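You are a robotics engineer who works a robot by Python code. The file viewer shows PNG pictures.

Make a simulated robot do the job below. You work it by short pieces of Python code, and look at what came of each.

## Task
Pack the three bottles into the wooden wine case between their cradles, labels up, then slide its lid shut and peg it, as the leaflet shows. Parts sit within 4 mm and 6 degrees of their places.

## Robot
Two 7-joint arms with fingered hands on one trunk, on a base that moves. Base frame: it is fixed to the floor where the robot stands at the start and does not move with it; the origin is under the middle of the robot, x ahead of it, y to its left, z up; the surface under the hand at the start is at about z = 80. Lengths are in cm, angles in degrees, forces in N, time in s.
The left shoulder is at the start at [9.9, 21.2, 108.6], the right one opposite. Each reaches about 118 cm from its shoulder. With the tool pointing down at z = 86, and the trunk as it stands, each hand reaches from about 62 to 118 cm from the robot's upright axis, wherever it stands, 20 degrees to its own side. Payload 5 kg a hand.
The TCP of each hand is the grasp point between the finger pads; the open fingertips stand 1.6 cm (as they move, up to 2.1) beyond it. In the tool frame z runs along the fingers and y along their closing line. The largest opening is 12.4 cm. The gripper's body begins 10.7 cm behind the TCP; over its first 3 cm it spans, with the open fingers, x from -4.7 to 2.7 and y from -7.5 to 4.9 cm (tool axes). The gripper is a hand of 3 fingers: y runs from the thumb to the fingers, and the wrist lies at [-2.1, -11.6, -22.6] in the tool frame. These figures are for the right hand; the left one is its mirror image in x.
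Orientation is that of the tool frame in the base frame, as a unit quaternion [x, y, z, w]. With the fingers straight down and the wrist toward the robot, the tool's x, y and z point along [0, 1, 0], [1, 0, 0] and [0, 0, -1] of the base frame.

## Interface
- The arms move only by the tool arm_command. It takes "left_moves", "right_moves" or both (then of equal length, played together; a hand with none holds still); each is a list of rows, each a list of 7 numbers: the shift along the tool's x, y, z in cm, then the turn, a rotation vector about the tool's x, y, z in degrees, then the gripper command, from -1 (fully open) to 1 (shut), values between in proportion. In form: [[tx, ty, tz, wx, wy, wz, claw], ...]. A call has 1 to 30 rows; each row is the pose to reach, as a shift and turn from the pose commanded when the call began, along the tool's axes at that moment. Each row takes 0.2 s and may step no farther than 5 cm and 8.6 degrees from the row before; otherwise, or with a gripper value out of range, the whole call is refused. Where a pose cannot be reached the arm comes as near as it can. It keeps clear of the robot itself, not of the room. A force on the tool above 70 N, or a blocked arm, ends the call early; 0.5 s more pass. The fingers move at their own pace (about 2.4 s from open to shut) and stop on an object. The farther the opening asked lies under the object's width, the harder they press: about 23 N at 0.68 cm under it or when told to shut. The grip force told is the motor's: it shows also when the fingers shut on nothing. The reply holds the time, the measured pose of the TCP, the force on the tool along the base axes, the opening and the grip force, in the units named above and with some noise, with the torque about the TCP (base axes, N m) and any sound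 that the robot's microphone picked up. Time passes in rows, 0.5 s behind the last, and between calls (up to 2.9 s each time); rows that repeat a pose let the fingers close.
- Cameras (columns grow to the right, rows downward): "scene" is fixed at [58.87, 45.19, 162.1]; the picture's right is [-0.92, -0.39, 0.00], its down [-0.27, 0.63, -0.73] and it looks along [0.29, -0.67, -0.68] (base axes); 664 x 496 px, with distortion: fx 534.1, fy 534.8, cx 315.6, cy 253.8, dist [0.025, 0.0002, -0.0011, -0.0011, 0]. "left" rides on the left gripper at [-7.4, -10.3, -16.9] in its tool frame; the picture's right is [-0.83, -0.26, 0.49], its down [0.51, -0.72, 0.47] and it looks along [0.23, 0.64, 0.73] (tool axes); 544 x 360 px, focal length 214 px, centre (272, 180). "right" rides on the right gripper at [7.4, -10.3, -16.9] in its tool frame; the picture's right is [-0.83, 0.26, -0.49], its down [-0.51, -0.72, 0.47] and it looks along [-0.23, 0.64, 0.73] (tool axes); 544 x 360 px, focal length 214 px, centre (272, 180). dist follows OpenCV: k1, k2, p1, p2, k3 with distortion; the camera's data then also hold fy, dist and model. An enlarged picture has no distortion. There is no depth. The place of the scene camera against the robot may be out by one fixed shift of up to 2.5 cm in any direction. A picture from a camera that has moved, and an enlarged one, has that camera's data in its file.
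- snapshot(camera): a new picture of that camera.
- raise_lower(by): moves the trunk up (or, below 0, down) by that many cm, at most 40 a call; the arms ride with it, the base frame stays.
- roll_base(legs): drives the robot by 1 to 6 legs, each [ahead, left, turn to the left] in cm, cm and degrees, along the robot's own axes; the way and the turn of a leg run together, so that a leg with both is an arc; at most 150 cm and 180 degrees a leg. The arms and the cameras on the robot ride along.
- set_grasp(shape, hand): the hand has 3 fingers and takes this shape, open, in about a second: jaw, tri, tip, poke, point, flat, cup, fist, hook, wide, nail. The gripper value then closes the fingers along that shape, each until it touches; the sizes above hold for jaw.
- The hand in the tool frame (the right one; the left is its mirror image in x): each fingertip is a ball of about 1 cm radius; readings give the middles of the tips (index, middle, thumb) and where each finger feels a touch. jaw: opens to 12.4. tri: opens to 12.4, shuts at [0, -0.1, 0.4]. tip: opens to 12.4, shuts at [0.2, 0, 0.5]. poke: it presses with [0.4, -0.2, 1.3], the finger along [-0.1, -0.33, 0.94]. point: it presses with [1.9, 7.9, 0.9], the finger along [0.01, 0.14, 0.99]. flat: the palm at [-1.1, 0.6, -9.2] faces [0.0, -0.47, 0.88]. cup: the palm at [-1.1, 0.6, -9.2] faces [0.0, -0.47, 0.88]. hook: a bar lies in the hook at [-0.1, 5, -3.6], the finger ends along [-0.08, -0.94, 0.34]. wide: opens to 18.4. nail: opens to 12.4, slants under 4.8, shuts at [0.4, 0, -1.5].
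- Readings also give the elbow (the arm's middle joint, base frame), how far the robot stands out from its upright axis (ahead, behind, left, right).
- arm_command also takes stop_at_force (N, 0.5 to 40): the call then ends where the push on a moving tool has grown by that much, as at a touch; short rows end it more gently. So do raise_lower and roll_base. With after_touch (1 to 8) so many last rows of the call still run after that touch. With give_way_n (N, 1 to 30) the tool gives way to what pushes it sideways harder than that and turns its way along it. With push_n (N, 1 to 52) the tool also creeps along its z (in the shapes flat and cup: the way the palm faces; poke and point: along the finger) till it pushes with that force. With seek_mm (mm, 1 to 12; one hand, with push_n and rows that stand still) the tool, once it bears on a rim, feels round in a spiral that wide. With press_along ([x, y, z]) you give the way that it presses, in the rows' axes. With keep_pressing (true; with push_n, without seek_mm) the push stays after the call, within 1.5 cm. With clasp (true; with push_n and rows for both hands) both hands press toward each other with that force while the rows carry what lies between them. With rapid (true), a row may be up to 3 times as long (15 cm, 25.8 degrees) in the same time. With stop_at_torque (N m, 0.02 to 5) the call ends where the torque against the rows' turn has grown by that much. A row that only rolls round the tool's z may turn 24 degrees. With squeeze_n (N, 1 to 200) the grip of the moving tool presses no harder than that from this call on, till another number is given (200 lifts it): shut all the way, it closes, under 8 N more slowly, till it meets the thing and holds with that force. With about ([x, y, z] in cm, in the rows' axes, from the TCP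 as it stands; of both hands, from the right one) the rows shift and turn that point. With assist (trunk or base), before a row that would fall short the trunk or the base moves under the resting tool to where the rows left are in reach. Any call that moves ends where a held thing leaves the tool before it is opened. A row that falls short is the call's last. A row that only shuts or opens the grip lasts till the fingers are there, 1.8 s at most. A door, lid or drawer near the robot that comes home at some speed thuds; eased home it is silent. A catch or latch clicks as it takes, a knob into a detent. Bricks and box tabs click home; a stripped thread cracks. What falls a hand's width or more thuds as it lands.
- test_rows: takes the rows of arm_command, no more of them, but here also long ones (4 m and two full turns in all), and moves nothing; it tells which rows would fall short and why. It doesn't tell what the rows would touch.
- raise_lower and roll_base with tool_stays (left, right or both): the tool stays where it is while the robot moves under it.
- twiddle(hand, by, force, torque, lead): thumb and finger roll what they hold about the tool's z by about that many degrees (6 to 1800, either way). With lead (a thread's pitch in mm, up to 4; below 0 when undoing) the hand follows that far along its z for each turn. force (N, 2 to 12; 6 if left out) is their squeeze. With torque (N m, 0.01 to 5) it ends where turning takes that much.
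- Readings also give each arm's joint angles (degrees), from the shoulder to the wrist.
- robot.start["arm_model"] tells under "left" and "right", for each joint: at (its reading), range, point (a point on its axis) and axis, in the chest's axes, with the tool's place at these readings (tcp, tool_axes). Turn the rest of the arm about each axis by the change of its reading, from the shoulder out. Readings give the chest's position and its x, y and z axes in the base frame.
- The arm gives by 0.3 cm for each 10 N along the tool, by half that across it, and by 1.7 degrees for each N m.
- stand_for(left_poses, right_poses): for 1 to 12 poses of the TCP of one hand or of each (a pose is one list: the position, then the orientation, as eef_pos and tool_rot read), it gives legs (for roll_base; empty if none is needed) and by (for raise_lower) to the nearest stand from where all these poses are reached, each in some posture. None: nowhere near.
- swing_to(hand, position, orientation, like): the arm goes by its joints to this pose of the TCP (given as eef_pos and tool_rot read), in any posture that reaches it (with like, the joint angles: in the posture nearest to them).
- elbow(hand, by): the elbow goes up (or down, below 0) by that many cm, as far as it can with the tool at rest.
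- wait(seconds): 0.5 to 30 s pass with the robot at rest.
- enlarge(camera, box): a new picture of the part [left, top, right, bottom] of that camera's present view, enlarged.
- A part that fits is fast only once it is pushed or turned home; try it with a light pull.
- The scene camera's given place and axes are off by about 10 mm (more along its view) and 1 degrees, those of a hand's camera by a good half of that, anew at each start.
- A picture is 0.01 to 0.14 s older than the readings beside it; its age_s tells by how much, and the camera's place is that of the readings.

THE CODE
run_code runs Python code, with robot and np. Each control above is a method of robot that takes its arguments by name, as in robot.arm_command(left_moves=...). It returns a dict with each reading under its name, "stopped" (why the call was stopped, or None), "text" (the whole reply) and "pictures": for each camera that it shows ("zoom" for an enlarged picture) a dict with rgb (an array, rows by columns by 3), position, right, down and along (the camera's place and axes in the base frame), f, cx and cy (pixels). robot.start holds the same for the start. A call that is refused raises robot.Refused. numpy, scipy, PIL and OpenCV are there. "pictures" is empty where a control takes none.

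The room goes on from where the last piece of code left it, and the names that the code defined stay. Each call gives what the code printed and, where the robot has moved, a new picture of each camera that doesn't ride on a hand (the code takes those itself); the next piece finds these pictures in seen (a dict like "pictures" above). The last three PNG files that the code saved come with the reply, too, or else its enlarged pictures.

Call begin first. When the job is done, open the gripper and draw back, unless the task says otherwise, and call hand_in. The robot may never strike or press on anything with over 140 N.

Request:
begin()

```text
The code runs in /workdir/runs/start0.
time_s: 0.0
left_eef_pos: [65.46, 3.01, 107.06]
left_tool_rot: [0.707, 0.707, 0.0, 0.001]
left_force: [0.0, 0.4, -0.7]
left_ft_torque: [0.02, 0.03, 0.01]
left_opening: 12.37
left_grip_force: 0.0
left_shape: jaw
left_fingertips: [[-0.94, 7.1, 0.41], [1.64, 7.06, 0.45], [-0.06, -7.23, 0.23]]
left_joint angles: [121.0, 30.8, -54.9, 121.5, 62.7, -115.2, 73.2]
left_elbow: [52.45, 43.11, 107.05]
right_eef_pos: [59.36, -43.4, 111.6]
right_tool_rot: [0.707, 0.707, -0.001, 0.0]
right_force: [-0.4, 0.2, -0.2]
right_ft_torque: [-0.01, -0.02, -0.04]
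right_opening: 12.37
right_grip_force: 0.0
right_shape: jaw
right_fingertips: [[0.78, 7.04, 0.41], [-1.52, 7.25, 0.55], [0.07, -7.15, 0.24]]
right_joint angles: [44.2, 103.0, 18.7, 120.9, 94.4, -74.9, 35.6]
right_elbow: [11.76, -67.39, 121.2]
trunk travel left (down, up): [-27.5, 28.8]
robot x, y, heading: [-0.22, 0.13, 0.1]
stands out: [75.1, 29.7, 52.2, 76.5]
chest position: [8.32, 0.06, 109.79]
chest axes: [[0.8074, 0.0, -0.59], [0.0, 1.0, 0.0], [0.59, 0.0, 0.8074]]
at 0 s; pictures: scene
```

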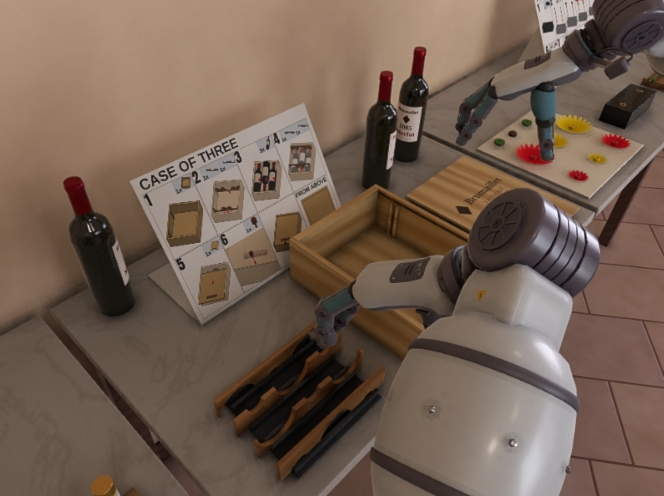

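```python
from PIL import Image
import json
def save(p,name,scale=1):
    im=Image.fromarray(np.asarray(p['rgb']).astype('uint8'))
    if scale!=1: im=im.resize((int(im.width*scale),int(im.height*scale)),Image.LANCZOS)
    im.save(name)
r=robot.enlarge(camera='scene',box=[120,95,350,330]); save(r['pictures']['zoom'],'a.png')
print({k:v for k,v in r['pictures']['zoom'].items() if k!='rgb'}, r['pictures']['zoom']['rgb'].shape)
r=robot.snapshot(camera='left'); save(r['pictures']['left'],'b.png',2)
print({k:v for k,v in r['pictures']['left'].items() if k!='rgb'})
r=robot.snapshot(camera='right'); save(r['pictures']['right'],'c.png',2)
print(robot.start.keys()); print(robot.start['arm_model'])
print(r.keys())
```

```text
{'position': array([ 58.87,  45.19, 162.1 ]), 'right': array([-0.9199, -0.3922,  0.    ]), 'down': array([-0.2681,  0.6287, -0.73  ]), 'along': array([ 0.2863, -0.6715, -0.6835]), 'f': 1135.5, 'cx': 502.2, 'cy': 336.0, 'age_s': 0.112} (498, 664, 3)
{'position': array([ 55.2 ,  -4.46, 123.9 ]), 'right': array([-0.2613, -0.8298, -0.4931]), 'down': array([-0.7219,  0.5071, -0.4709]), 'along': array([ 0.6409,  0.2329, -0.7315]), 'f': 214.3, 'cx': 272.0, 'cy': 180.0, 'age_s': 0.11}
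dict_keys(['stopped', 'text', 'time_s', 'left_eef_pos', 'left_tool_rot', 'left_force', 'left_ft_torque', 'left_opening', 'left_grip_force', 'left_shape', 'left_fingertips', 'left_joint angles', 'left_elbow', 'right_eef_pos', 'right_tool_rot', 'right_force', 'right_ft_torque', 'right_opening', 'right_grip_force', 'right_shape', 'right_fingertips', 'right_joint angles', 'right_elbow', 'trunk travel left (down, up)', 'robot x, y, heading', 'stands out', 'chest position', 'chest axes', 'pictures', 'arm_model'])
{'left': {'at': [121.04, 30.82, -54.88, 121.5, 62.71, -115.17, 73.22], 'range': [[-66.0, 170.0], [-23.0, 147.0], [-147.0, 147.0], [2.0, 144.0], [-164.0, 164.0], [-115.0, 115.0], [-172.0, 172.0]], 'point': [[2.0, 12.79, 0.0], [2.0, 21.17, 0.0], [12.56, 28.53, 6.35], [37.42, 43.16, 23.73], [35.11, 31.17, 31.69], [25.16, 5.14, 42.9], [30.43, 5.15, 41.3]], 'axis': [[0.0, -1.0, 0.0], [-0.5156, 0.0, 0.8568], [-0.7358, -0.5124, -0.4428], [0.6743, -0.4941, -0.5488], [0.3313, 0.8666, -0.3732], [-0.2773, -0.2886, -0.9164], [-0.9571, -0.0001, 0.2897]], 'slides': [False, False, False, False, False, False, False], 'tcp': [47.82, 3.01, 31.52], 'tool_axes': [[-0.0001, 1.0, 0.0001], [0.8074, 0.0, 0.59], [0.59, 0.0001, -0.8074]]}, 'right': {'at': [44.23, 103.05, 18.72, 120.92, 94.44, -74.93, 35.65], 'range': [[-66.0, 170.0], [-23.0, 147.0], [-147.0, 147.0], [2.0, 144.0], [-164.0, 164.0], [-115.0, 115.0], [-172.0, 172.0]], 'point': [[2.0, -12.8, 0.0], [2.0, -21.17, 0.0], [-0.26, -35.16, 2.32], [-3.88, -67.52, 10.91], [3.21, -62.43, 22.6], [17.5, -45.53, 42.89], [22.77, -45.53, 41.3]], 'axis': [[0.0, -1.0, 0.0], [-0.7165, 0.0, -0.6976], [-0.1575, -0.9742, 0.1618], [-0.8736, 0.2138, 0.4373], [0.476, 0.5628, 0.6758], [0.1689, -0.8126, 0.5578], [0.9571, 0.0001, -0.2896]], 'slides': [False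, False, False, False, False, False, False], 'tcp': [40.16, -43.4, 31.52], 'tool_axes': [[-0.0001, 1.0, 0.0], [0.8073, 0.0001, 0.5901], [0.5901, 0.0001, -0.8073]]}}
dict_keys(['stopped', 'text', 'taken', 'pictures'])
at 0 s; pictures: a.png, b.png, c.png
```

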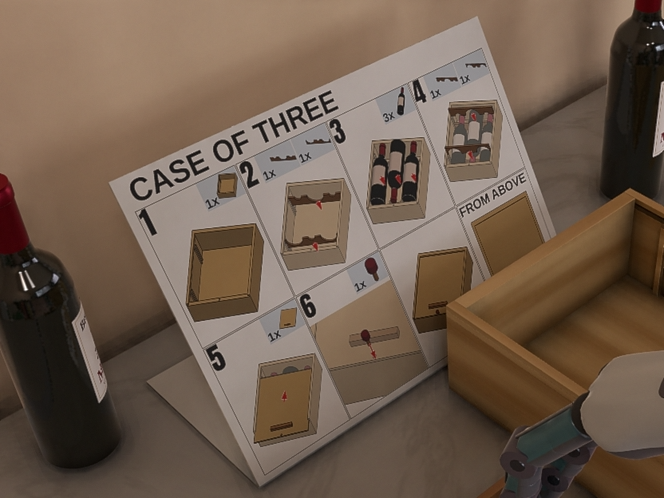

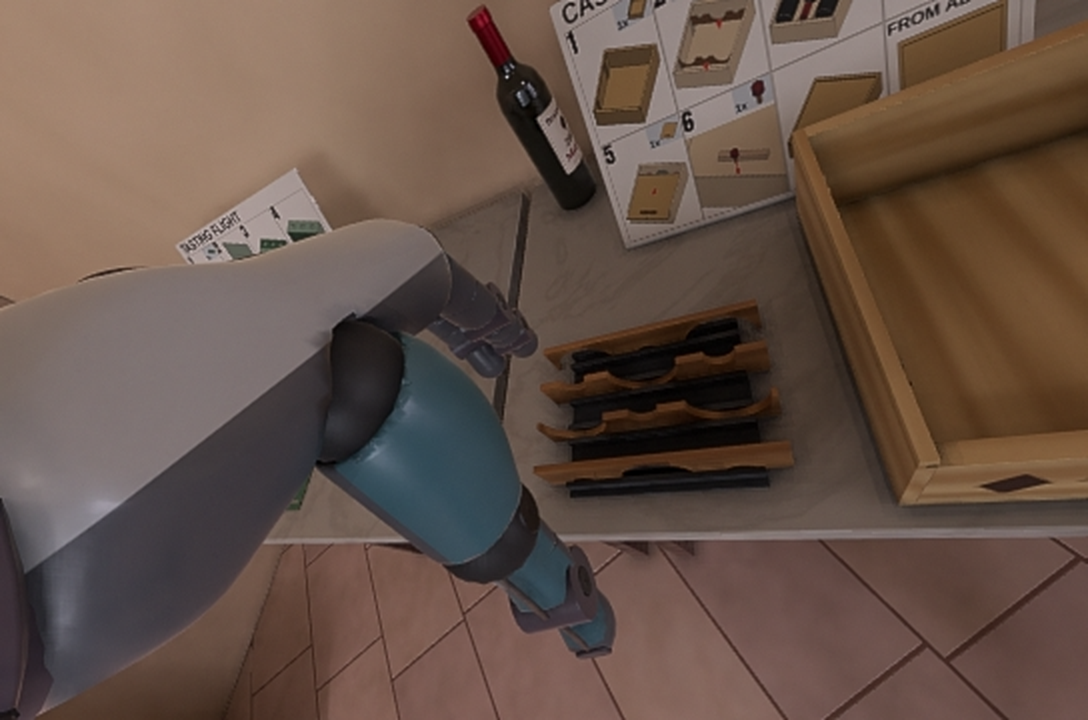

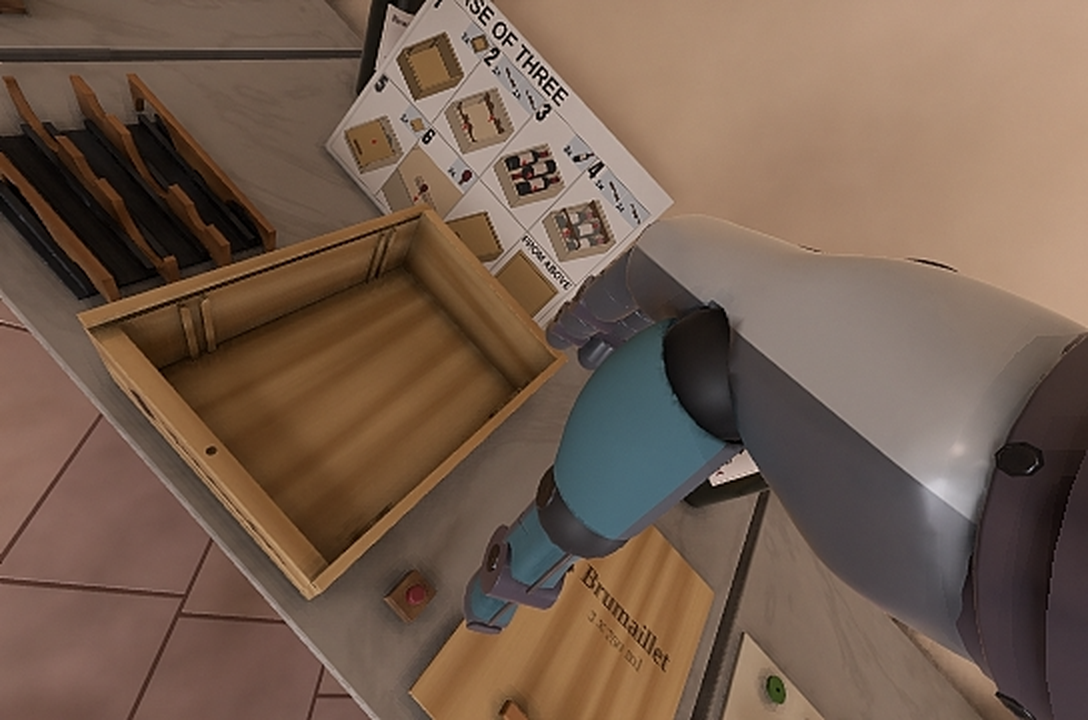

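```python
def zoom(cam,box,name=None,scale=1):
    r=robot.enlarge(camera=cam,box=box); p=r['pictures']['zoom']
    if name: save(p,name,scale)
    return p
zoom('scene',[190,150,280,230],'a.png',1.5)
zoom('scene',[240,115,330,205],'b.png',1.5)
zoom('scene',[185,205,305,315],'c.png',1.5)
```

```text
at 0 s; pictures: a.png, b.png, c.png
```

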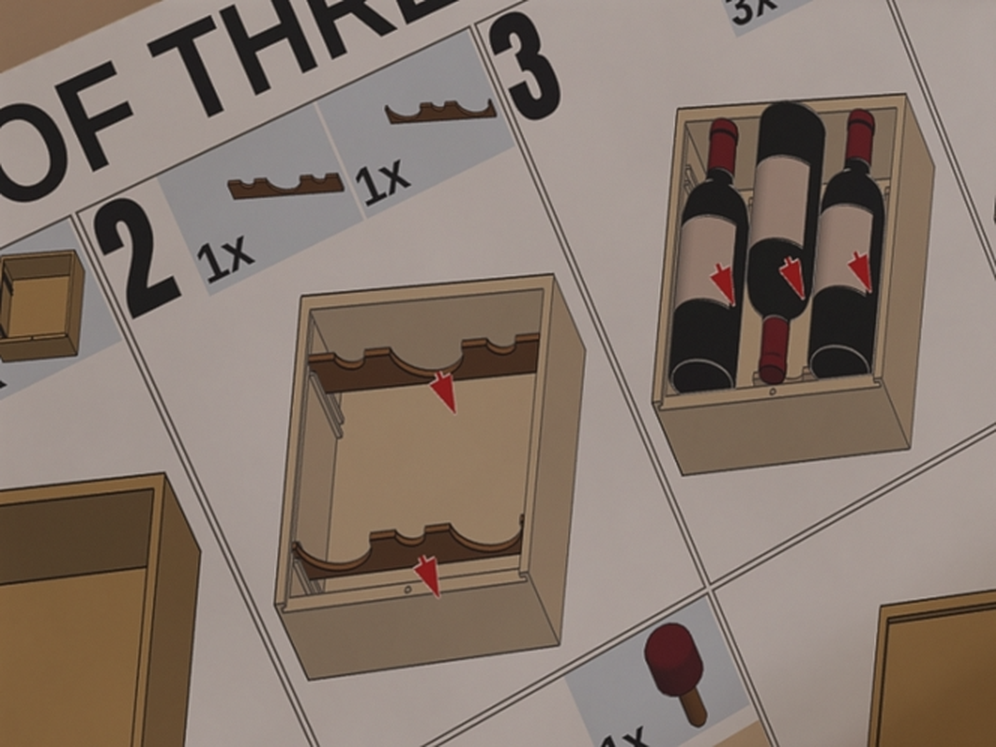

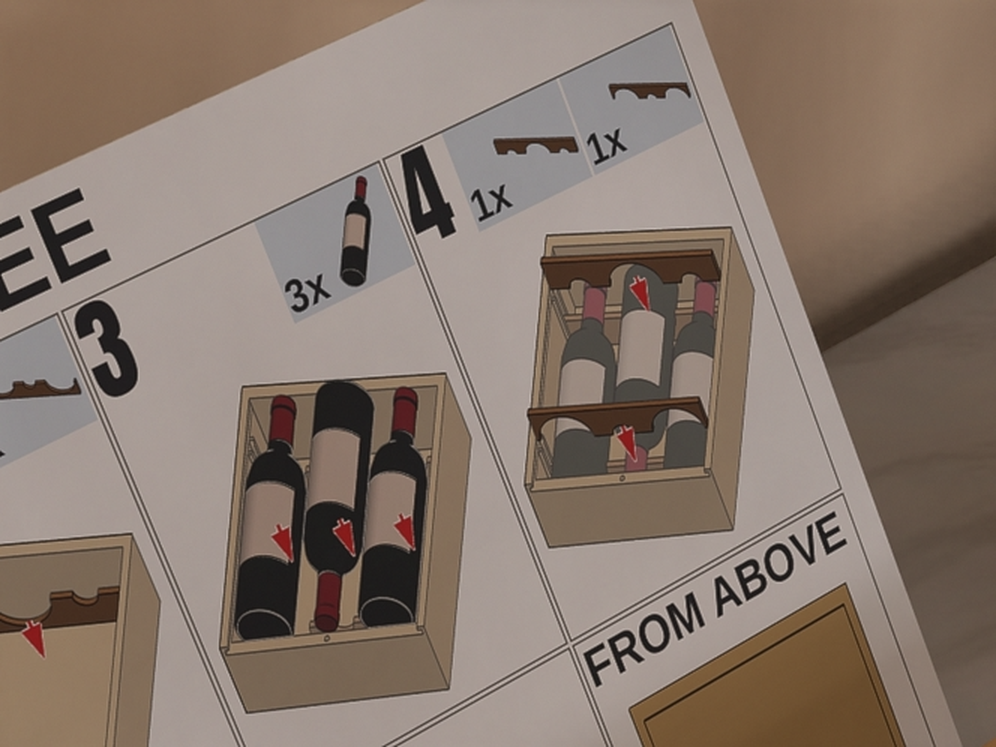

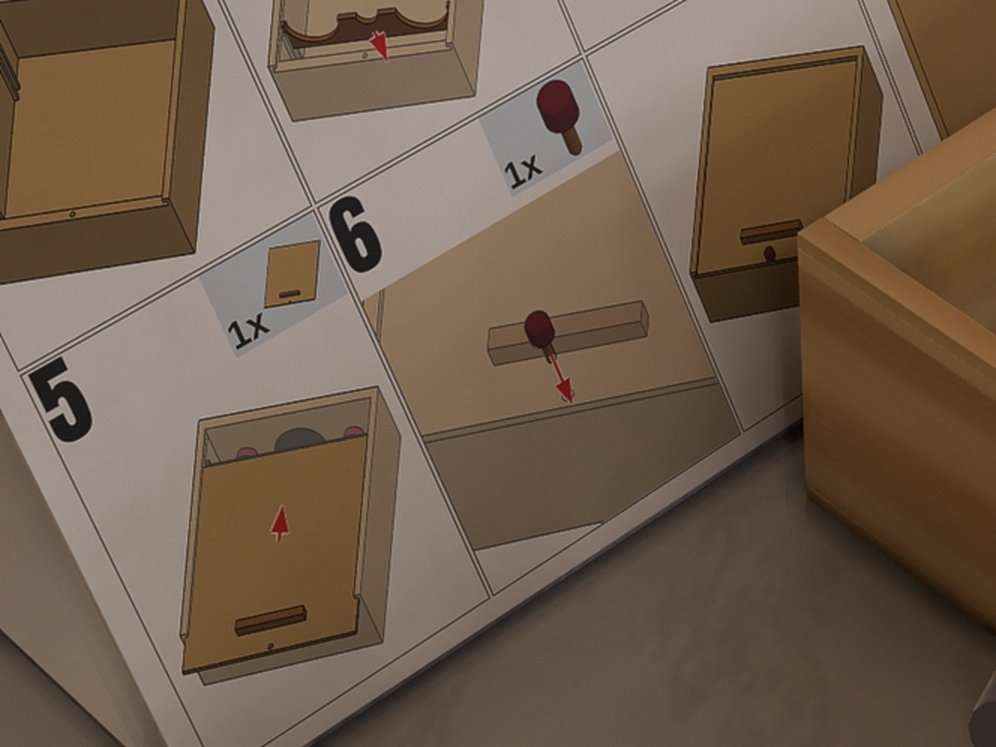

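```python
zoom('left',[255,140,415,260],'a.png',1.6)
zoom('right',[30,90,300,310],'b.png',1.6)
zoom('scene',[200,320,400,490],'c.png',1.6)
```

```text
at 0 s; pictures: a.png, b.png, c.png
```

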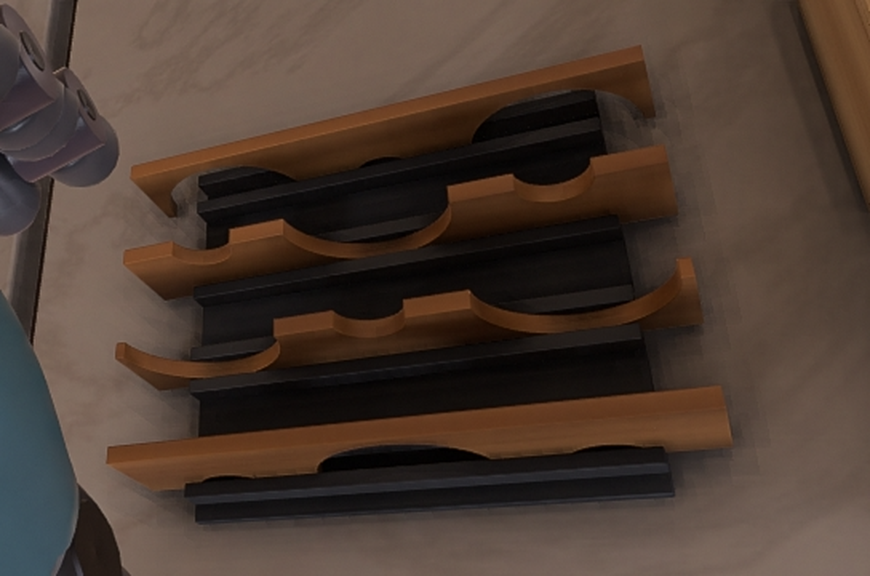

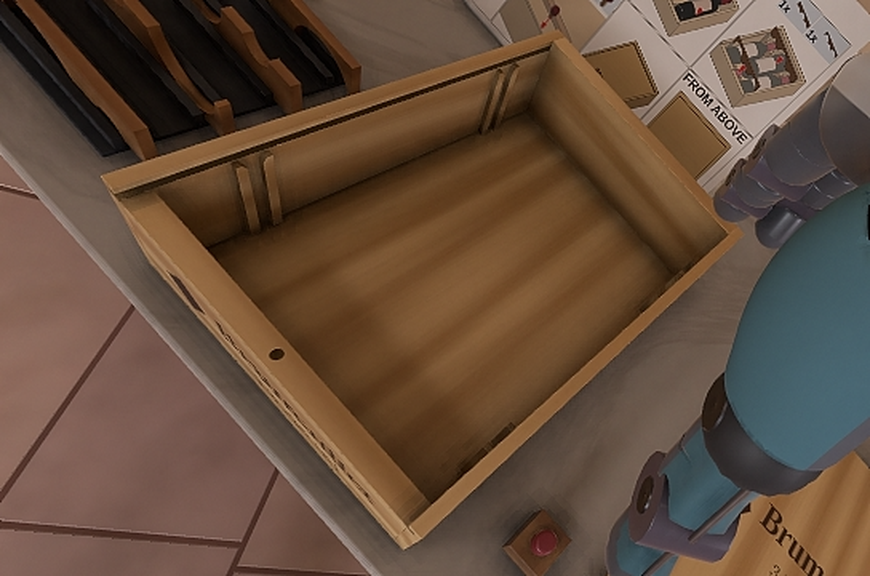

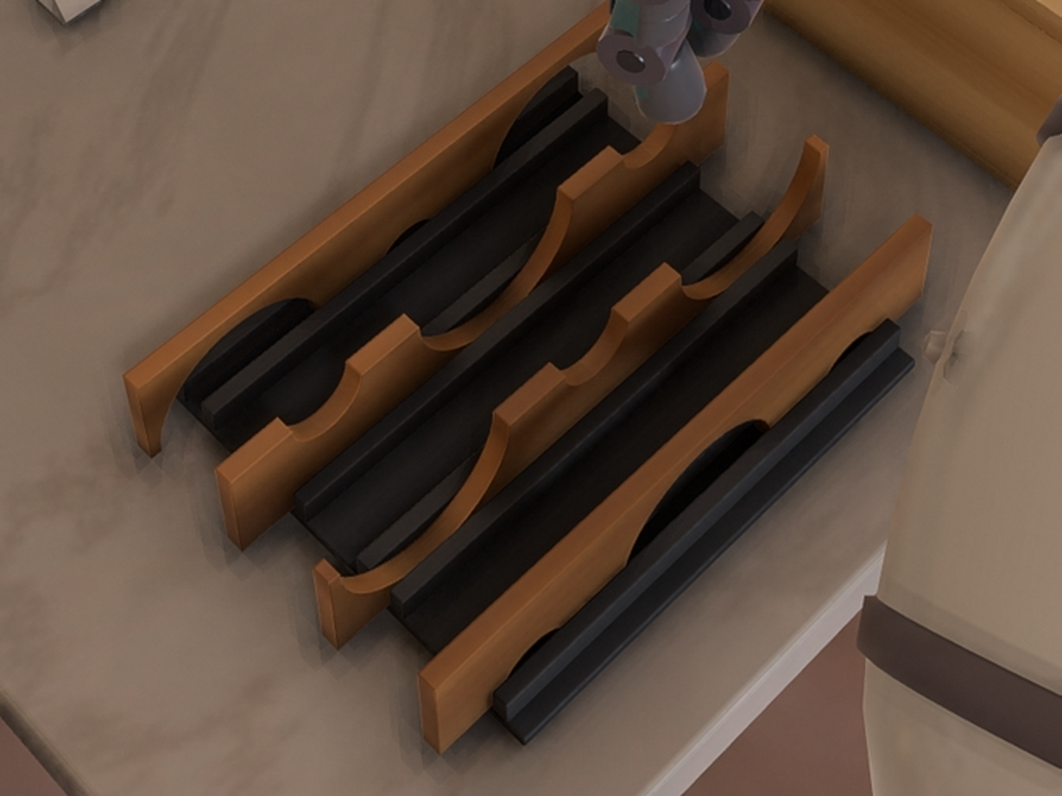

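```python
import cv2
from scipy.spatial.transform import Rotation as R, Slerp
np.set_printoptions(precision=2,suppress=True,linewidth=160)
def ray(p,u,v):
    if 'dist' in p and p['dist'] is not None:
        K=np.array([[p['f'],0,p['cx']],[0,p.get('fy',p['f']),p['cy']],[0,0,1.]])
        x,y=cv2.undistortPoints(np.array([[[u,v]]],float),K,np.array(p['dist'],float))[0,0]
    else:
        x=(u-p['cx'])/p['f']; y=(v-p['cy'])/p['f']
    d=np.array(p['right'])*x+np.array(p['down'])*y+np.array(p['along'])
    return np.array(p['position'],float),d/np.linalg.norm(d)
def onz(p,u,v,z):
    o,d=ray(p,u,v); return o+d*(z-o[2])/d[2]
def proj(p,X):
    d=np.array(X,float)-np.array(p['position'])
    z=d@np.array(p['along']); x=d@np.array(p['right'])/z; y=d@np.array(p['down'])/z
    if 'dist' in p and p['dist'] is not None:
        k1,k2,p1,p2,k3=p['dist']; r2=x*x+y*y; f=1+k1*r2+k2*r2*r2+k3*r2**3
        x,y=x*f+2*p1*x*y+p2*(r2+2*x*x), y*f+p1*(r2+2*y*y)+2*p2*x*y
    return np.array([p['cx']+p['f']*x,p['cy']+p.get('fy',p['f'])*y])
def tri(*obs):
    A=np.zeros((3,3)); b=np.zeros(3); rs=[]
    for p,u,v in obs:
        o,d=ray(p,u,v); M=np.eye(3)-np.outer(d,d); A+=M; b+=M@o; rs.append((o,M))
    X=np.linalg.solve(A,b)
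    return X,[round(float(np.linalg.norm(M@(X-o))),2) for o,M in rs]
S0=robot.snapshot(camera='scene')['pictures']['scene']; L0=robot.snapshot(camera='left')['pictures']['left']; R0=robot.snapshot(camera='right')['pictures']['right']
print({k:v for k,v in S0.items() if k!='rgb'})
# case corners
print('far-left top',tri((S0,289,239),(L0,796/2,129/2),(R0,426/2,206/2)))
print('near-left top',tri((L0,918/2,466/2),(R0,80/2,316/2)))
print('far-right top',tri((S0,376,184),(R0,566/2,358/2)))
print('near-left bottom', onz(L0,902/2,503/2,80))
print('near-right top', onz(R0,309/2,588/2,91))
print('peg',onz(R0,416/2,596/2,84))
for n,(u,v) in dict(b1=(117,305),b2=(376,186),b3=(406,154)).items(): print(n,onz(S0,u,v,80))
print('b1top',tri((S0,73,180),(L0,478/2,10/2)))
print('lid',onz(S0,407,194,80.6),onz(S0,463,155,80.6),onz(S0,594,211,80.6),onz(R0,411/2,692/2,80.6),onz(R0,713/2,590/2,80.6))
print('edge',onz(L0,300/2,540/2,80),onz(L0,1000/2,533/2,80))
for u,v in [(535,469),(790,443),(538,428),(778,391),(541,386),(767,340),(545,351),(756,301)]: print(onz(L0,u/2,v/2,85))
save(S0,'a.png',2)
```

```text
{'position': array([ 58.87,  45.19, 162.1 ]), 'right': array([-0.92, -0.39,  0.  ]), 'down': array([-0.27,  0.63, -0.73]), 'along': array([ 0.29, -0.67, -0.68]), 'f': 534.1, 'cx': 315.6, 'cy': 253.8, 'fy': 534.8, 'dist': array([ 0.03,  0.  , -0.  , -0.  ,  0.  ]), 'model': 'radial', 'age_s': 0.112}
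far-left top (array([ 94.44, -26.86,  90.52]), [0.97, 1.15, 0.68])
near-left top (array([ 61.75, -13.92,  91.35]), [0.59, 0.59])
far-right top (array([ 84.76, -50.72,  90.94]), [0.45, 0.45])
near-left bottom [ 61.34 -14.28  80.  ]
near-right top [ 52.55 -37.3   91.  ]
peg [ 55.61 -46.17  84.  ]
b1 [124.4   -5.64  80.  ]
b2 [ 88.91 -65.3   80.  ]
b3 [ 85.97 -82.99  80.  ]
b1top (array([125.92,  -7.52, 108.93]), [0.14, 0.14])
lid [ 80.39 -64.31  80.6 ] [ 71.09 -87.7   80.6 ] [ 36.8  -75.26  80.6 ] [ 49.18 -49.93  80.6 ] [ 70.69 -86.14  80.6 ]
edge [88.13 57.7  80.  ] [ 57.37 -17.98  80.  ]
[76.61 13.09 85.  ]
[67.55 -9.57 85.  ]
[80.99 11.36 85.  ]
[ 71.97 -11.36  85.  ]
[85.99  9.39 85.  ]
[ 76.89 -13.42  85.  ]
[90.48  7.4  85.  ]
[ 81.3  -15.03  85.  ]
at 0 s; pictures: a.png
```

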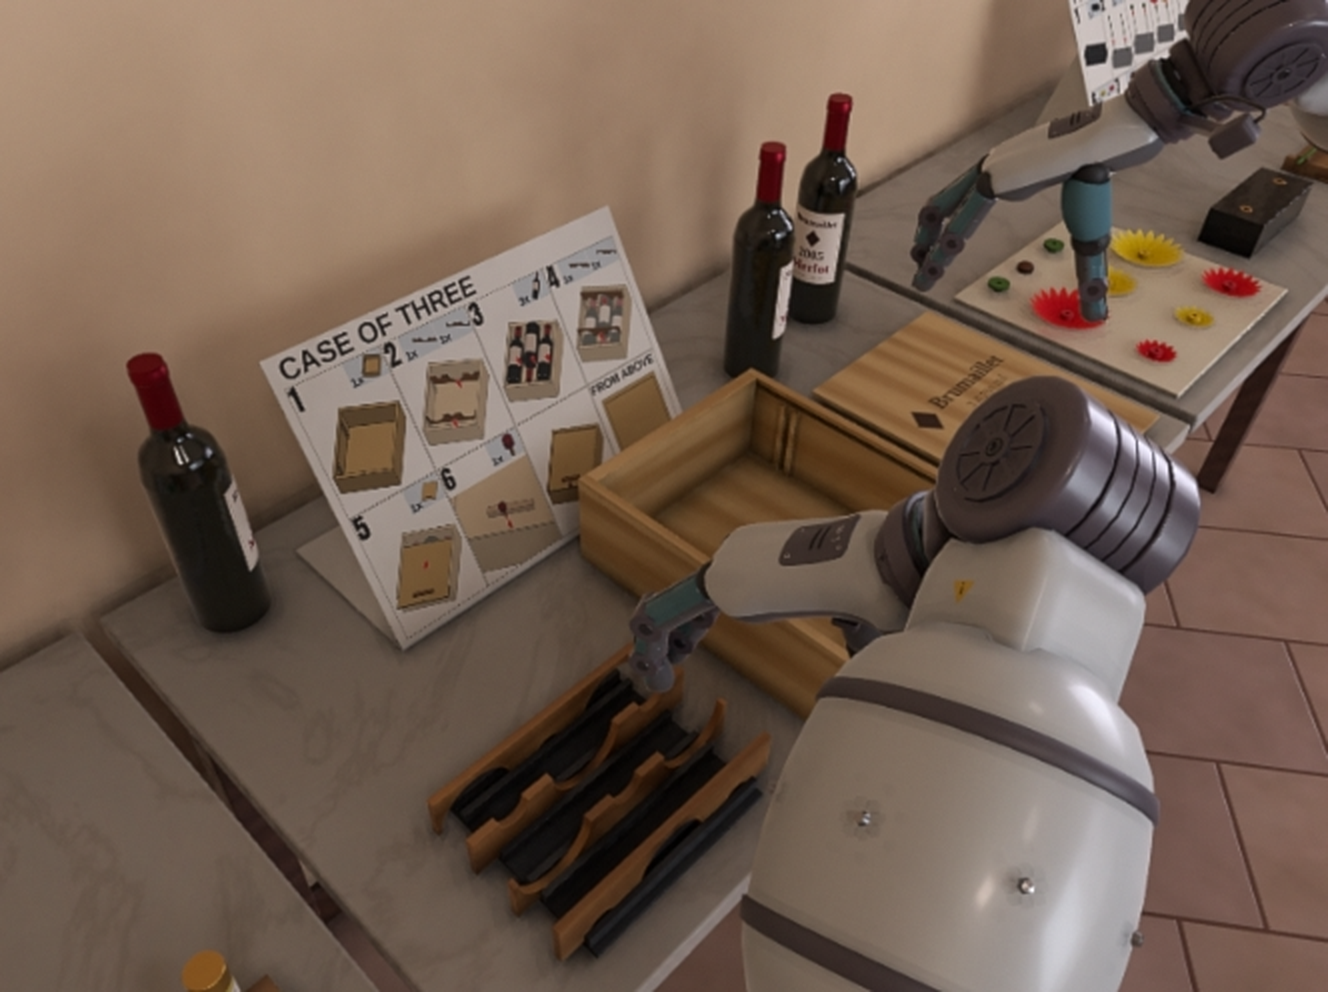

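```python
import time
ST=dict(robot.start)
def upd(r):
    for k,v in r.items():
        if k not in('pictures',): ST[k]=v
    return r
def pose(h): return np.array(ST[h+'_eef_pos'],float),R.from_quat(ST[h+'_tool_rot'])
AM=robot.start['arm_model']
def fk_chest(h,q,allpts=False):
    m=AM[h]; T=np.eye(4); pts=[]; axs=[]
    for i in range(7):
        p=np.array(m['point'][i]); a=np.array(m['axis'][i]); a=a/np.linalg.norm(a)
        pts.append(T[:3,:3]@p+T[:3,3]); axs.append(T[:3,:3]@a)
        Ri=R.from_rotvec(a*np.radians(q[i]-m['at'][i])).as_matrix()
        Ti=np.eye(4); Ti[:3,:3]=Ri; Ti[:3,3]=p-Ri@p; T=T@Ti
    P=T[:3,:3]@np.array(m['tcp'])+T[:3,3]; M=T[:3,:3]@np.array(m['tool_axes']).T
    return (P,M,np.array(pts),np.array(axs)) if allpts else (P,M)
def chest(): return np.array(ST['chest position'],float),np.array(ST['chest axes'],float).T
c,C=chest()
for h in('left','right'):
    P,M,pts,_=fk_chest(h,ST[h+'_joint angles'],True); print(c+C@P,ST[h+'_eef_pos']); print(C@M); print(pts@C.T+c)
r=upd(robot.roll_base(legs=[[0,0,-21.7]])); print(r['text'])
```

```text
[ 65.52   3.06 106.97] [65.46, 3.01, 107.06]
[[ 0.  1. -0.]
 [ 1. -0.  0.]
 [ 0. -0. -1.]]
[[  9.93  12.85 108.61]
 [  9.93  21.23 108.61]
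 [ 22.21  28.59 107.5 ]
 [ 52.54  43.2  106.84]
 [ 55.37  31.21 114.62]
 [ 53.96   5.18 129.54]
 [ 57.26   5.19 125.14]]
[ 59.37 -43.36 111.5 ] [59.36, -43.4, 111.6]
[[-0.  1.  0.]
 [ 1.  0.  0.]
 [ 0.  0. -1.]]
[[  9.93 -12.74 108.61]
 [  9.93 -21.11 108.61]
 [  9.48 -35.1  111.8 ]
 [ 11.64 -67.47 120.85]
 [ 24.26 -62.39 126.1 ]
 [ 47.78 -45.5  134.05]
 [ 51.1  -45.5  129.65]]
time_s: 1.7
left_eef_pos: [62.07, -21.25, 106.92]
left_tool_rot: [0.827, 0.562, 0.0, 0.0]
left_force: [0.9, 0.7, 0.5]
left_ft_torque: [-0.01, 0.01, -0.03]
left_opening: 12.37
left_grip_force: 0.2
left_shape: jaw
left_fingertips: [[-0.94, 7.1, 0.41], [1.64, 7.06, 0.45], [-0.06, -7.23, 0.23]]
left_joint angles: [121.1, 30.8, -54.9, 121.5, 62.7, -115.2, 73.2]
left_elbow: [64.84, 20.68, 106.77]
right_eef_pos: [39.2, -62.14, 111.57]
right_tool_rot: [0.827, 0.561, 0.0, 0.0]
right_force: [0.4, 0.0, -0.5]
right_ft_torque: [-0.01, 0.05, -0.04]
right_opening: 12.37
right_grip_force: 0.2
right_shape: jaw
right_fingertips: [[0.78, 7.04, 0.41], [-1.52, 7.25, 0.55], [0.07, -7.15, 0.24]]
right_joint angles: [44.2, 103.0, 18.7, 120.9, 94.4, -74.9, 35.7]
right_elbow: [-14.52, -66.86, 120.83]
trunk travel left (down, up): [-27.5, 28.8]
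robot x, y, heading: [-0.04, -0.2, -21.5]
stands out: [75.1, 29.7, 52.3, 76.4]
chest position: [7.75, -2.94, 109.76]
chest axes: [[0.75, -0.2984, -0.5903], [0.3692, 0.9294, -0.0008], [0.5489, -0.2173, 0.8071]]
at 2 s; pictures: scene
```

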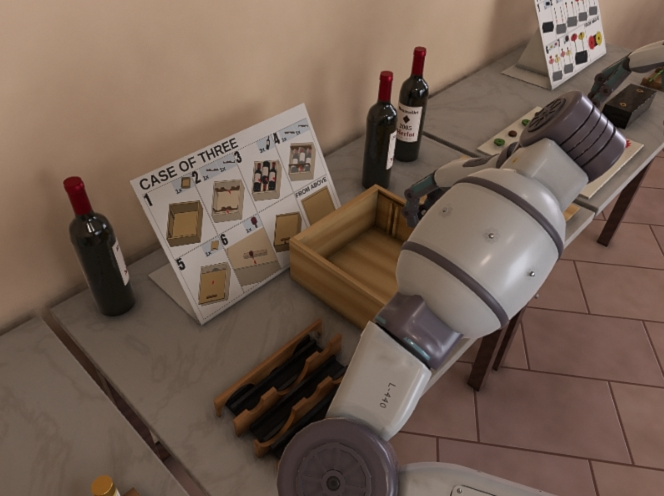

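```python
TH=-21.6
RT=R.from_euler('z',TH,degrees=True)   # table -> base
def toT(p): return RT.inv().apply(np.array(p,float))
def toB(p): return RT.apply(np.array(p,float))
def tpose(h):
    p,r=pose(h); return toT(p),RT.inv()*r
def tcam(p):
    q=dict(p)
    for k in('position','right','down','along'): q[k]=toT(p[k])
    return q
PICS={}
def snap(cam,name=None,fn=None,scale=2):
    p=tcam(robot.snapshot(camera=cam)['pictures'][cam]); p['cam']=cam
    if cam!='scene': p['tool']=tpose(cam)
    if name: PICS[name]=p
    if fn: save(p,fn,scale)
    return p
def zoom(cam,box,name=None,fn=None,scale=1):
    p=tcam(robot.enlarge(camera=cam,box=[int(round(b)) for b in box])['pictures']['zoom']); p['cam']=cam
    if cam!='scene': p['tool']=tpose(cam)
    if name: PICS[name]=p
    if fn: save(p,fn,scale)
    return p
for n,p,cm in(('S0',S0,'scene'),('L0',L0,'left'),('R0',R0,'right')):
    PICS[n]=tcam(p); PICS[n]['cam']=cm
DOWN=R.from_matrix(np.array([[0,1,0],[1,0,0],[0,0,-1.]]).T)
def Rx(a): return R.from_euler('x',a,degrees=True)
def Ry(a): return R.from_euler('y',a,degrees=True)
def Rz(a): return R.from_euler('z',a,degrees=True)
def status(hs=('left','right')):
    if isinstance(hs,str): hs=(hs,)
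    for h in hs:
        p,r=tpose(h)
        print(h,'p',p,'rv/DOWN',(r*DOWN.inv()).as_rotvec(degrees=True),'F',toT(ST[h+'_force']),'T',toT(ST[h+'_ft_torque']),'open',ST[h+'_opening'],'grip',ST[h+'_grip_force'])
        print('    q',ST[h+'_joint angles'],'elbow',toT(ST[h+'_elbow']))
    if ST.get('stopped'): print('STOPPED',ST['stopped'])
snap('left','L1','a.png'); snap('right','R1','b.png'); status()
print(robot.test_rows(left_moves=[[0,0,-5,0,0,0,-1]])['text'])
```

```text
left p [ 65.53   3.09 106.92] rv/DOWN [ 0.  0. -0.] F [0.58 0.98 0.5 ] T [-0.01  0.01 -0.03] open 12.37 grip 0.2
    q [121.1, 30.8, -54.9, 121.5, 62.7, -115.2, 73.2] elbow [ 52.67  43.1  106.77]
right p [ 59.32 -43.35 111.57] rv/DOWN [ 0.   0.  -0.1] F [ 0.37  0.15 -0.5 ] T [-0.03  0.04 -0.04] open 12.37 grip 0.2
    q [44.2, 103.0, 18.7, 120.9, 94.4, -74.9, 35.7] elbow [ 11.11 -67.51 120.83]
every row is in reach
left fingertips at the last pose, as now bent (base frame): [[68.3, -24.8, 111.6], [69.2, -22.5, 111.5], [55.3, -18.7, 111.8]]
at 2 s; pictures: scene, a.png, b.png
```

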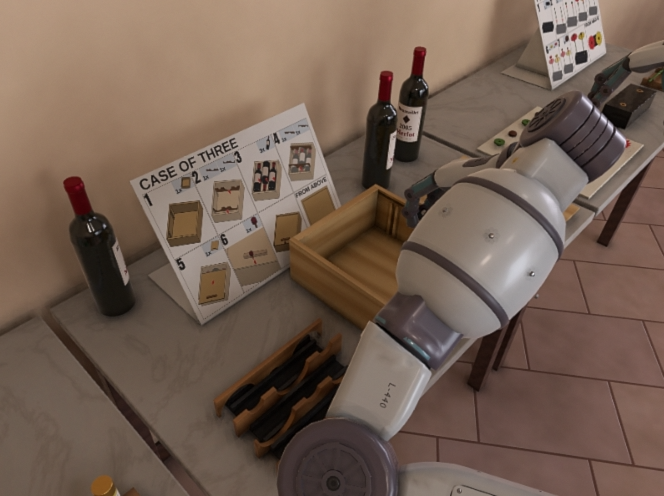

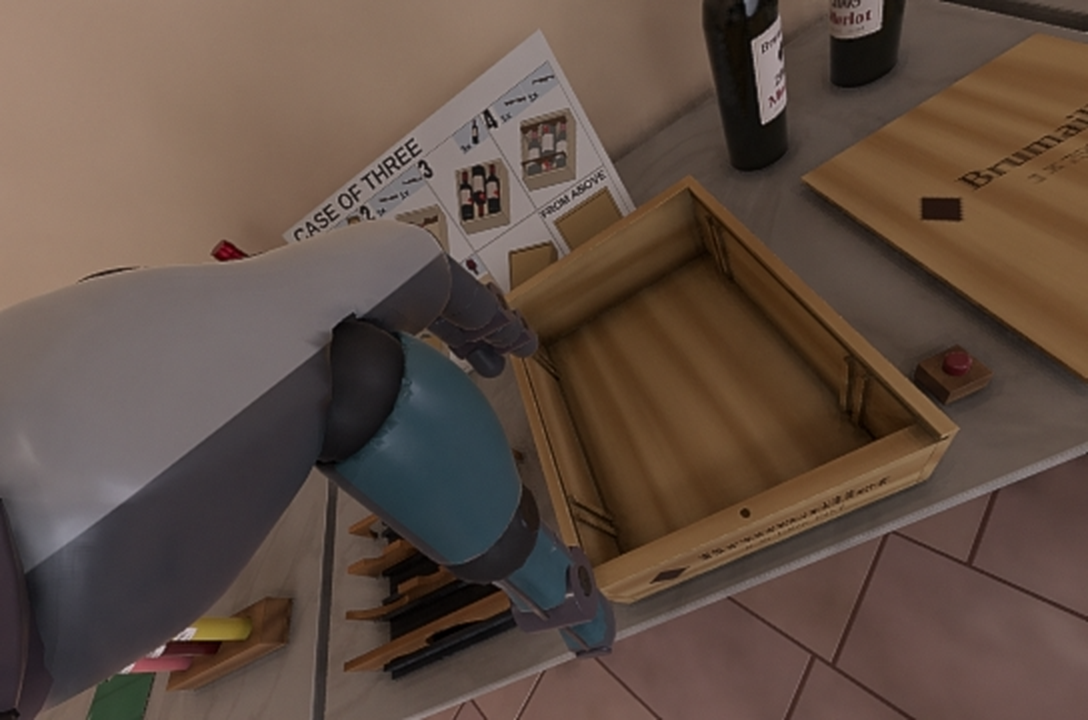

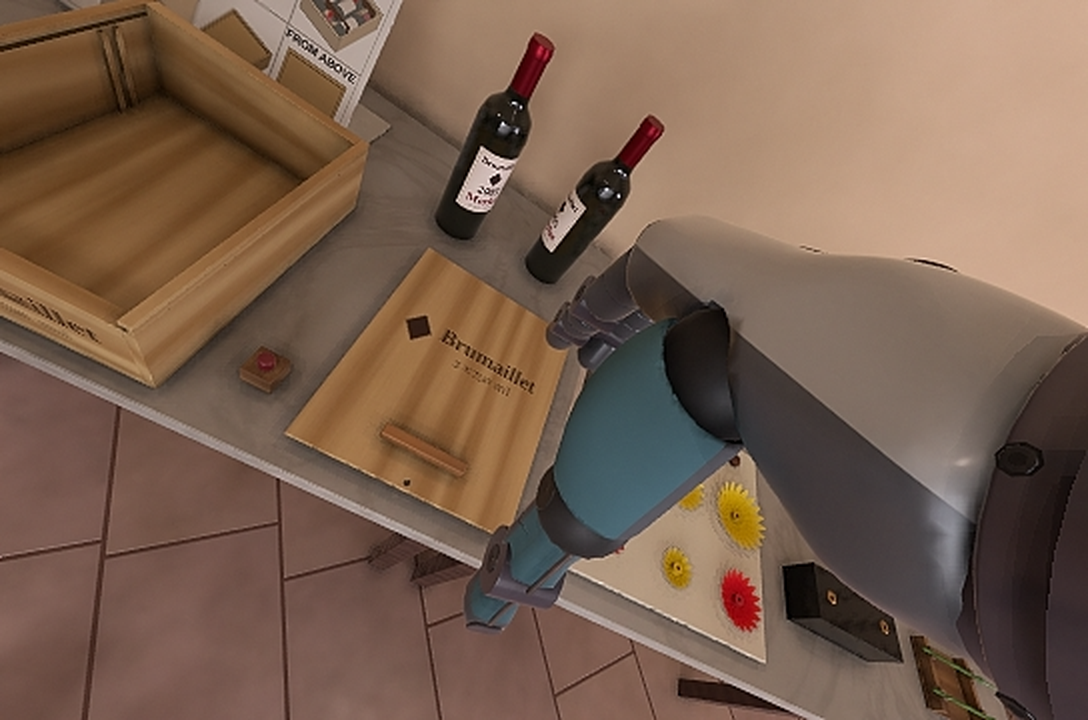

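```python
GRIP={'left':-1.0,'right':-1.0}
def interp_path(p0,r0,wps,step,astep,ease=True):
    # wps: list of (p,R) in table frame; returns list of (p,R)
    out=[]; pa,ra=p0,r0
    for pb,rb in wps:
        pb=np.array(pb,float)
        d=np.linalg.norm(pb-pa); a=np.degrees((rb*ra.inv()).magnitude())
        n=max(d/step,a/astep)
        if ease and n>1.5:
            N=int(np.ceil(n))+2
            w=np.ones(N); w[0]=w[-1]=0.3
            if N>3: w[1]=w[-2]=0.7
            while w.sum()<n: w=np.insert(w,2,1.0)
            s=np.cumsum(w)/w.sum()
        else:
            N=max(1,int(np.ceil(n))); s=np.arange(1,N+1)/N
        dv=(rb*ra.inv()).as_rotvec()
        for t in s: out.append((pa+(pb-pa)*t,R.from_rotvec(dv*t)*ra))
        pa,ra=pb,rb
    return out
def mkrows(p0,r0,path,g):
    return [list(map(float,r0.inv().apply(p-p0)))+list(map(float,(r0.inv()*r).as_rotvec(degrees=True)))+[float(g)] for p,r in path]
def extra(r):
    keys=set(robot.start.keys())
    ls=[l for l in r['text'].split('\n') if l.split(':')[0] not in keys]
    if ls: print('  >>',' | '.join(ls))
def runpath(h,path,g=None,**kw):
    if g is None: g=GRIP[h]
    GRIP[h]=g
    p0,r0=tpose(h)
    for i in range(0,len(path),30):
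        seg=path[i:i+30]
        r=upd(robot.arm_command(**{h+'_moves':mkrows(p0,r0,seg,g)},**kw)); extra(r)
        if r['stopped']: print('STOPPED:',r['stopped']); return r
        p0,r0=seg[-1]
    return r
def move(h,p=None,r=None,g=None,step=3.0,astep=6.0,via=(),**kw):
    p0,r0=tpose(h)
    if p is None: p=p0
    if r is None: r=r0
    res=runpath(h,interp_path(p0,r0,list(via)+[(p,r)],step,astep),g,**kw)
    p1,r1=tpose(h); e=np.linalg.norm(p1-np.array(p)); a=np.degrees((r1*r.inv()).magnitude())
    if e>0.5 or a>2: print('  off by',p1-np.array(p),round(a,1))
    return res
def shift(h,d,g=None,step=1.0,**kw):
    p0,r0=tpose(h); return runpath(h,interp_path(p0,r0,[(p0+np.array(d,float),r0)],step,6),g,**kw)
def test(h,wps,g=None):
    p0,r0=tpose(h)
    r=robot.test_rows(**{h+'_moves':mkrows(p0,r0,[(np.array(p,float),q) for p,q in wps],GRIP[h] if g is None else g)})
    print(r['text']); return r
def hires(cam,k=3,name=None,fn=None):
    W,H=(544,360) if cam!='scene' else (664,496)
    # mosaic of enlarged tiles, resampled on one pinhole grid
    base=snap(cam); out=np.zeros((H*k,W*k,3),np.uint8)
    for i in range(k):
        for j in range(k):
            l,t,r_,b=int(np.floor(W*j/k)),int(np.floor(H*i/k)),int(np.ceil(W*(j+1)/k)),int(np.ceil(H*(i+1)/k))
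            z=zoom(cam,[l,t,r_,b]); s=z['f']/(base['f']*k)
            xs=np.arange(W*j,W*(j+1))+0.5; ys=np.arange(H*i,H*(i+1))+0.5
            mx=((xs-base['cx']*k)*s+z['cx']-0.5)[None,:].repeat(H,0).astype('float32'); my=((ys-base['cy']*k)*s+z['cy']-0.5)[:,None].repeat(W,1).astype('float32')
            out[H*i:H*(i+1),W*j:W*(j+1)]=cv2.remap(np.asarray(z['rgb']).astype('uint8'),mx,my,cv2.INTER_CUBIC,borderMode=cv2.BORDER_REPLICATE)
    p={kk:v for kk,v in base.items() if kk not in('dist','fy','model')}
    p.update(rgb=out,f=base['f']*k,cx=base['cx']*k,cy=base['cy']*k)
    if name: PICS[name]=p
    if fn: save(p,fn)
    return p
test('left',[([72,14,108],DOWN)])
move('left',[72,14,108],DOWN); status('left')
t=time.time(); hires('left',3,'L2','a.png'); print(time.time()-t)
```

```text
every row is in reach
left fingertips at the last pose, as now bent (base frame): [[78.3, -17.1, 107.7], [79.2, -14.7, 107.6], [65.3, -10.9, 107.9]]
  >> left joints allow a turn about the tool's z of: [210.0, -120.0]
left p [ 71.93  13.72 108.12] rv/DOWN [ 0.    0.   -0.16] F [-0.15 -0.71  1.2 ] T [-0.01 -0.    0.03] open 12.37 grip 0.0
    q [128.9, 46.4, -65.3, 115.7, 68.9, -98.5, 62.7] elbow [ 45.19  53.59 112.48]
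9.971728324890137
at 4 s; pictures: scene, a.png
```

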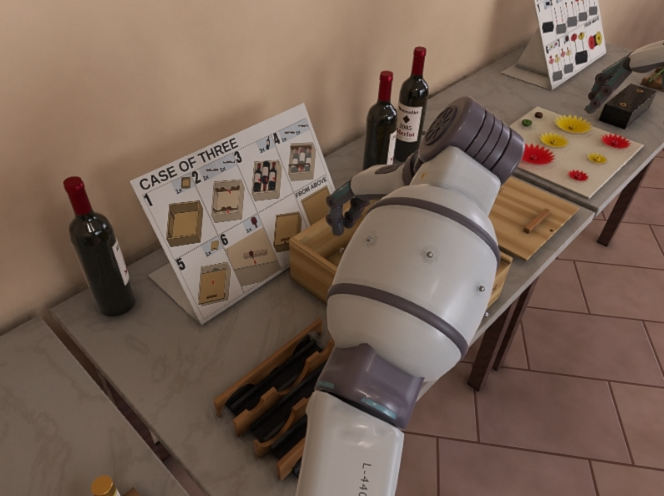

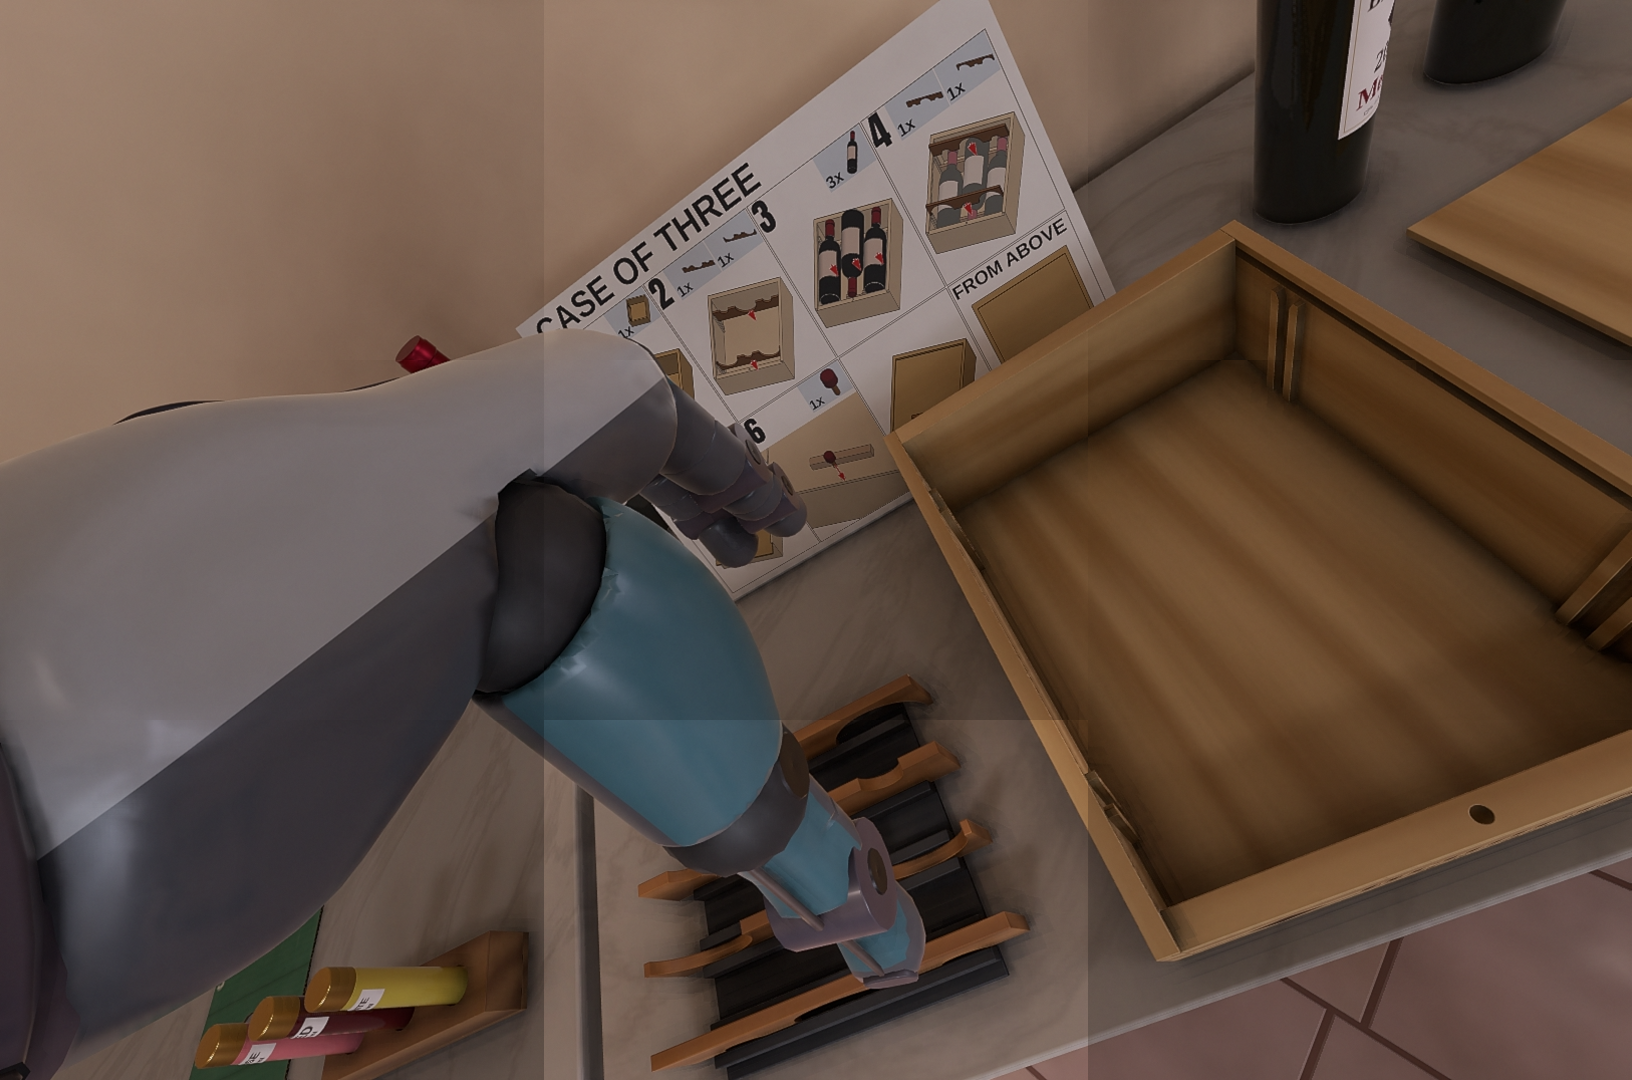

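```python
def settle(h='left',t=0.5):
    return upd(robot.wait(seconds=t))
settle(); status('left')
views=[([72,6,106],Rz(-15)*DOWN),([80,8,108],Rz(20)*Rx(-10)*DOWN),([78,18,110],Rz(-30)*Ry(-15)*DOWN),([70,28,104],Rz(10)*Ry(-15)*DOWN),([74,38,104],Rz(0)*Rx(-15)*DOWN),([74,36,106],Rz(35)*DOWN)]
for i,(p,r) in enumerate(views):
    move('left',p,r); settle(); status('left'); hires('left',3,'L%d'%(i+3))
save(PICS['L3'],'a.png'); save(PICS['L7'],'b.png'); save(PICS['L8'],'c.png')
```

```text
left p [ 71.94  13.73 108.12] rv/DOWN [ 0.    0.   -0.16] F [-0.35  0.08  0.  ] T [-0.    0.03 -0.03] open 12.37 grip 0.1
    q [128.9, 46.4, -65.3, 115.7, 68.9, -98.6, 62.7] elbow [ 45.19  53.59 112.48]
  >> left joints allow a turn about the tool's z of: [210.0, -140.0]
left p [ 71.88   6.03 105.96] rv/DOWN [  0.29  -0.19 -14.91] F [0.09 0.58 0.3 ] T [ 0.   -0.06  0.03] open 12.37 grip 0.2
    q [127.6, 40.5, -66.0, 114.4, 69.7, -92.1, 54.7] elbow [ 48.67  49.92 111.21]
  >> left joints allow a turn about the tool's z of: [230.0, -120.0]
left p [ 80.24   8.02 108.18] rv/DOWN [-10.09  -1.51  20.  ] F [-0.11  0.28  0.7 ] T [0.01 0.02 0.01] open 12.37 grip 0.1
    q [128.4, 36.2, -66.6, 104.3, 60.8, -100.8, 82.2] elbow [ 50.47  46.55 111.89]
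  >> left joints allow a turn about the tool's z of: [190.0, -160.0]
left p [ 78.03  18.31 109.85] rv/DOWN [ -3.58 -14.57 -29.72] F [ 0.37 -0.39  0.2 ] T [-0.02 -0.04  0.  ] open 12.37 grip 0.1
    q [120.2, 55.9, -58.2, 110.7, 75.5, -69.2, 24.5] elbow [ 39.06  59.02 108.65]
  >> left joints allow a turn about the tool's z of: [240.0, -100.0]
left p [ 69.94  27.87 103.85] rv/DOWN [  0.99 -14.71   9.93] F [0.63 0.03 0.  ] T [ 0.   -0.01  0.  ] open 12.37 grip 0.1
    q [120.2, 66.2, -62.9, 130.0, 53.1, -90.0, 67.1] elbow [ 32.25  63.73 108.22]
  >> left joints allow a turn about the tool's z of: [180.0, -160.0]
left p [ 74.11  37.93 103.98] rv/DOWN [-15.02  -0.22  -0.03] F [ 0.61  0.35 -0.7 ] T [0.05 0.02 0.03] open 12.33 grip 0.1
    q [117.2, 73.0, -58.8, 107.3, 84.1, -74.1, 38.9] elbow [ 26.82  65.84 108.29]
  >> left joints allow a turn about the tool's z of: [230.0, -110.0]
left p [ 73.84  35.85 106.06] rv/DOWN [ 0.07  0.1  34.67] F [ 0.3  -0.21 -0.6 ] T [-0.    0.01  0.01] open 12.33 grip 0.0
    q [125.7, 60.7, -64.7, 111.6, 60.9, -107.3, 73.7] elbow [ 36.08  61.02 110.71]
at 20 s; pictures: scene, a.png, b.png, c.png
```

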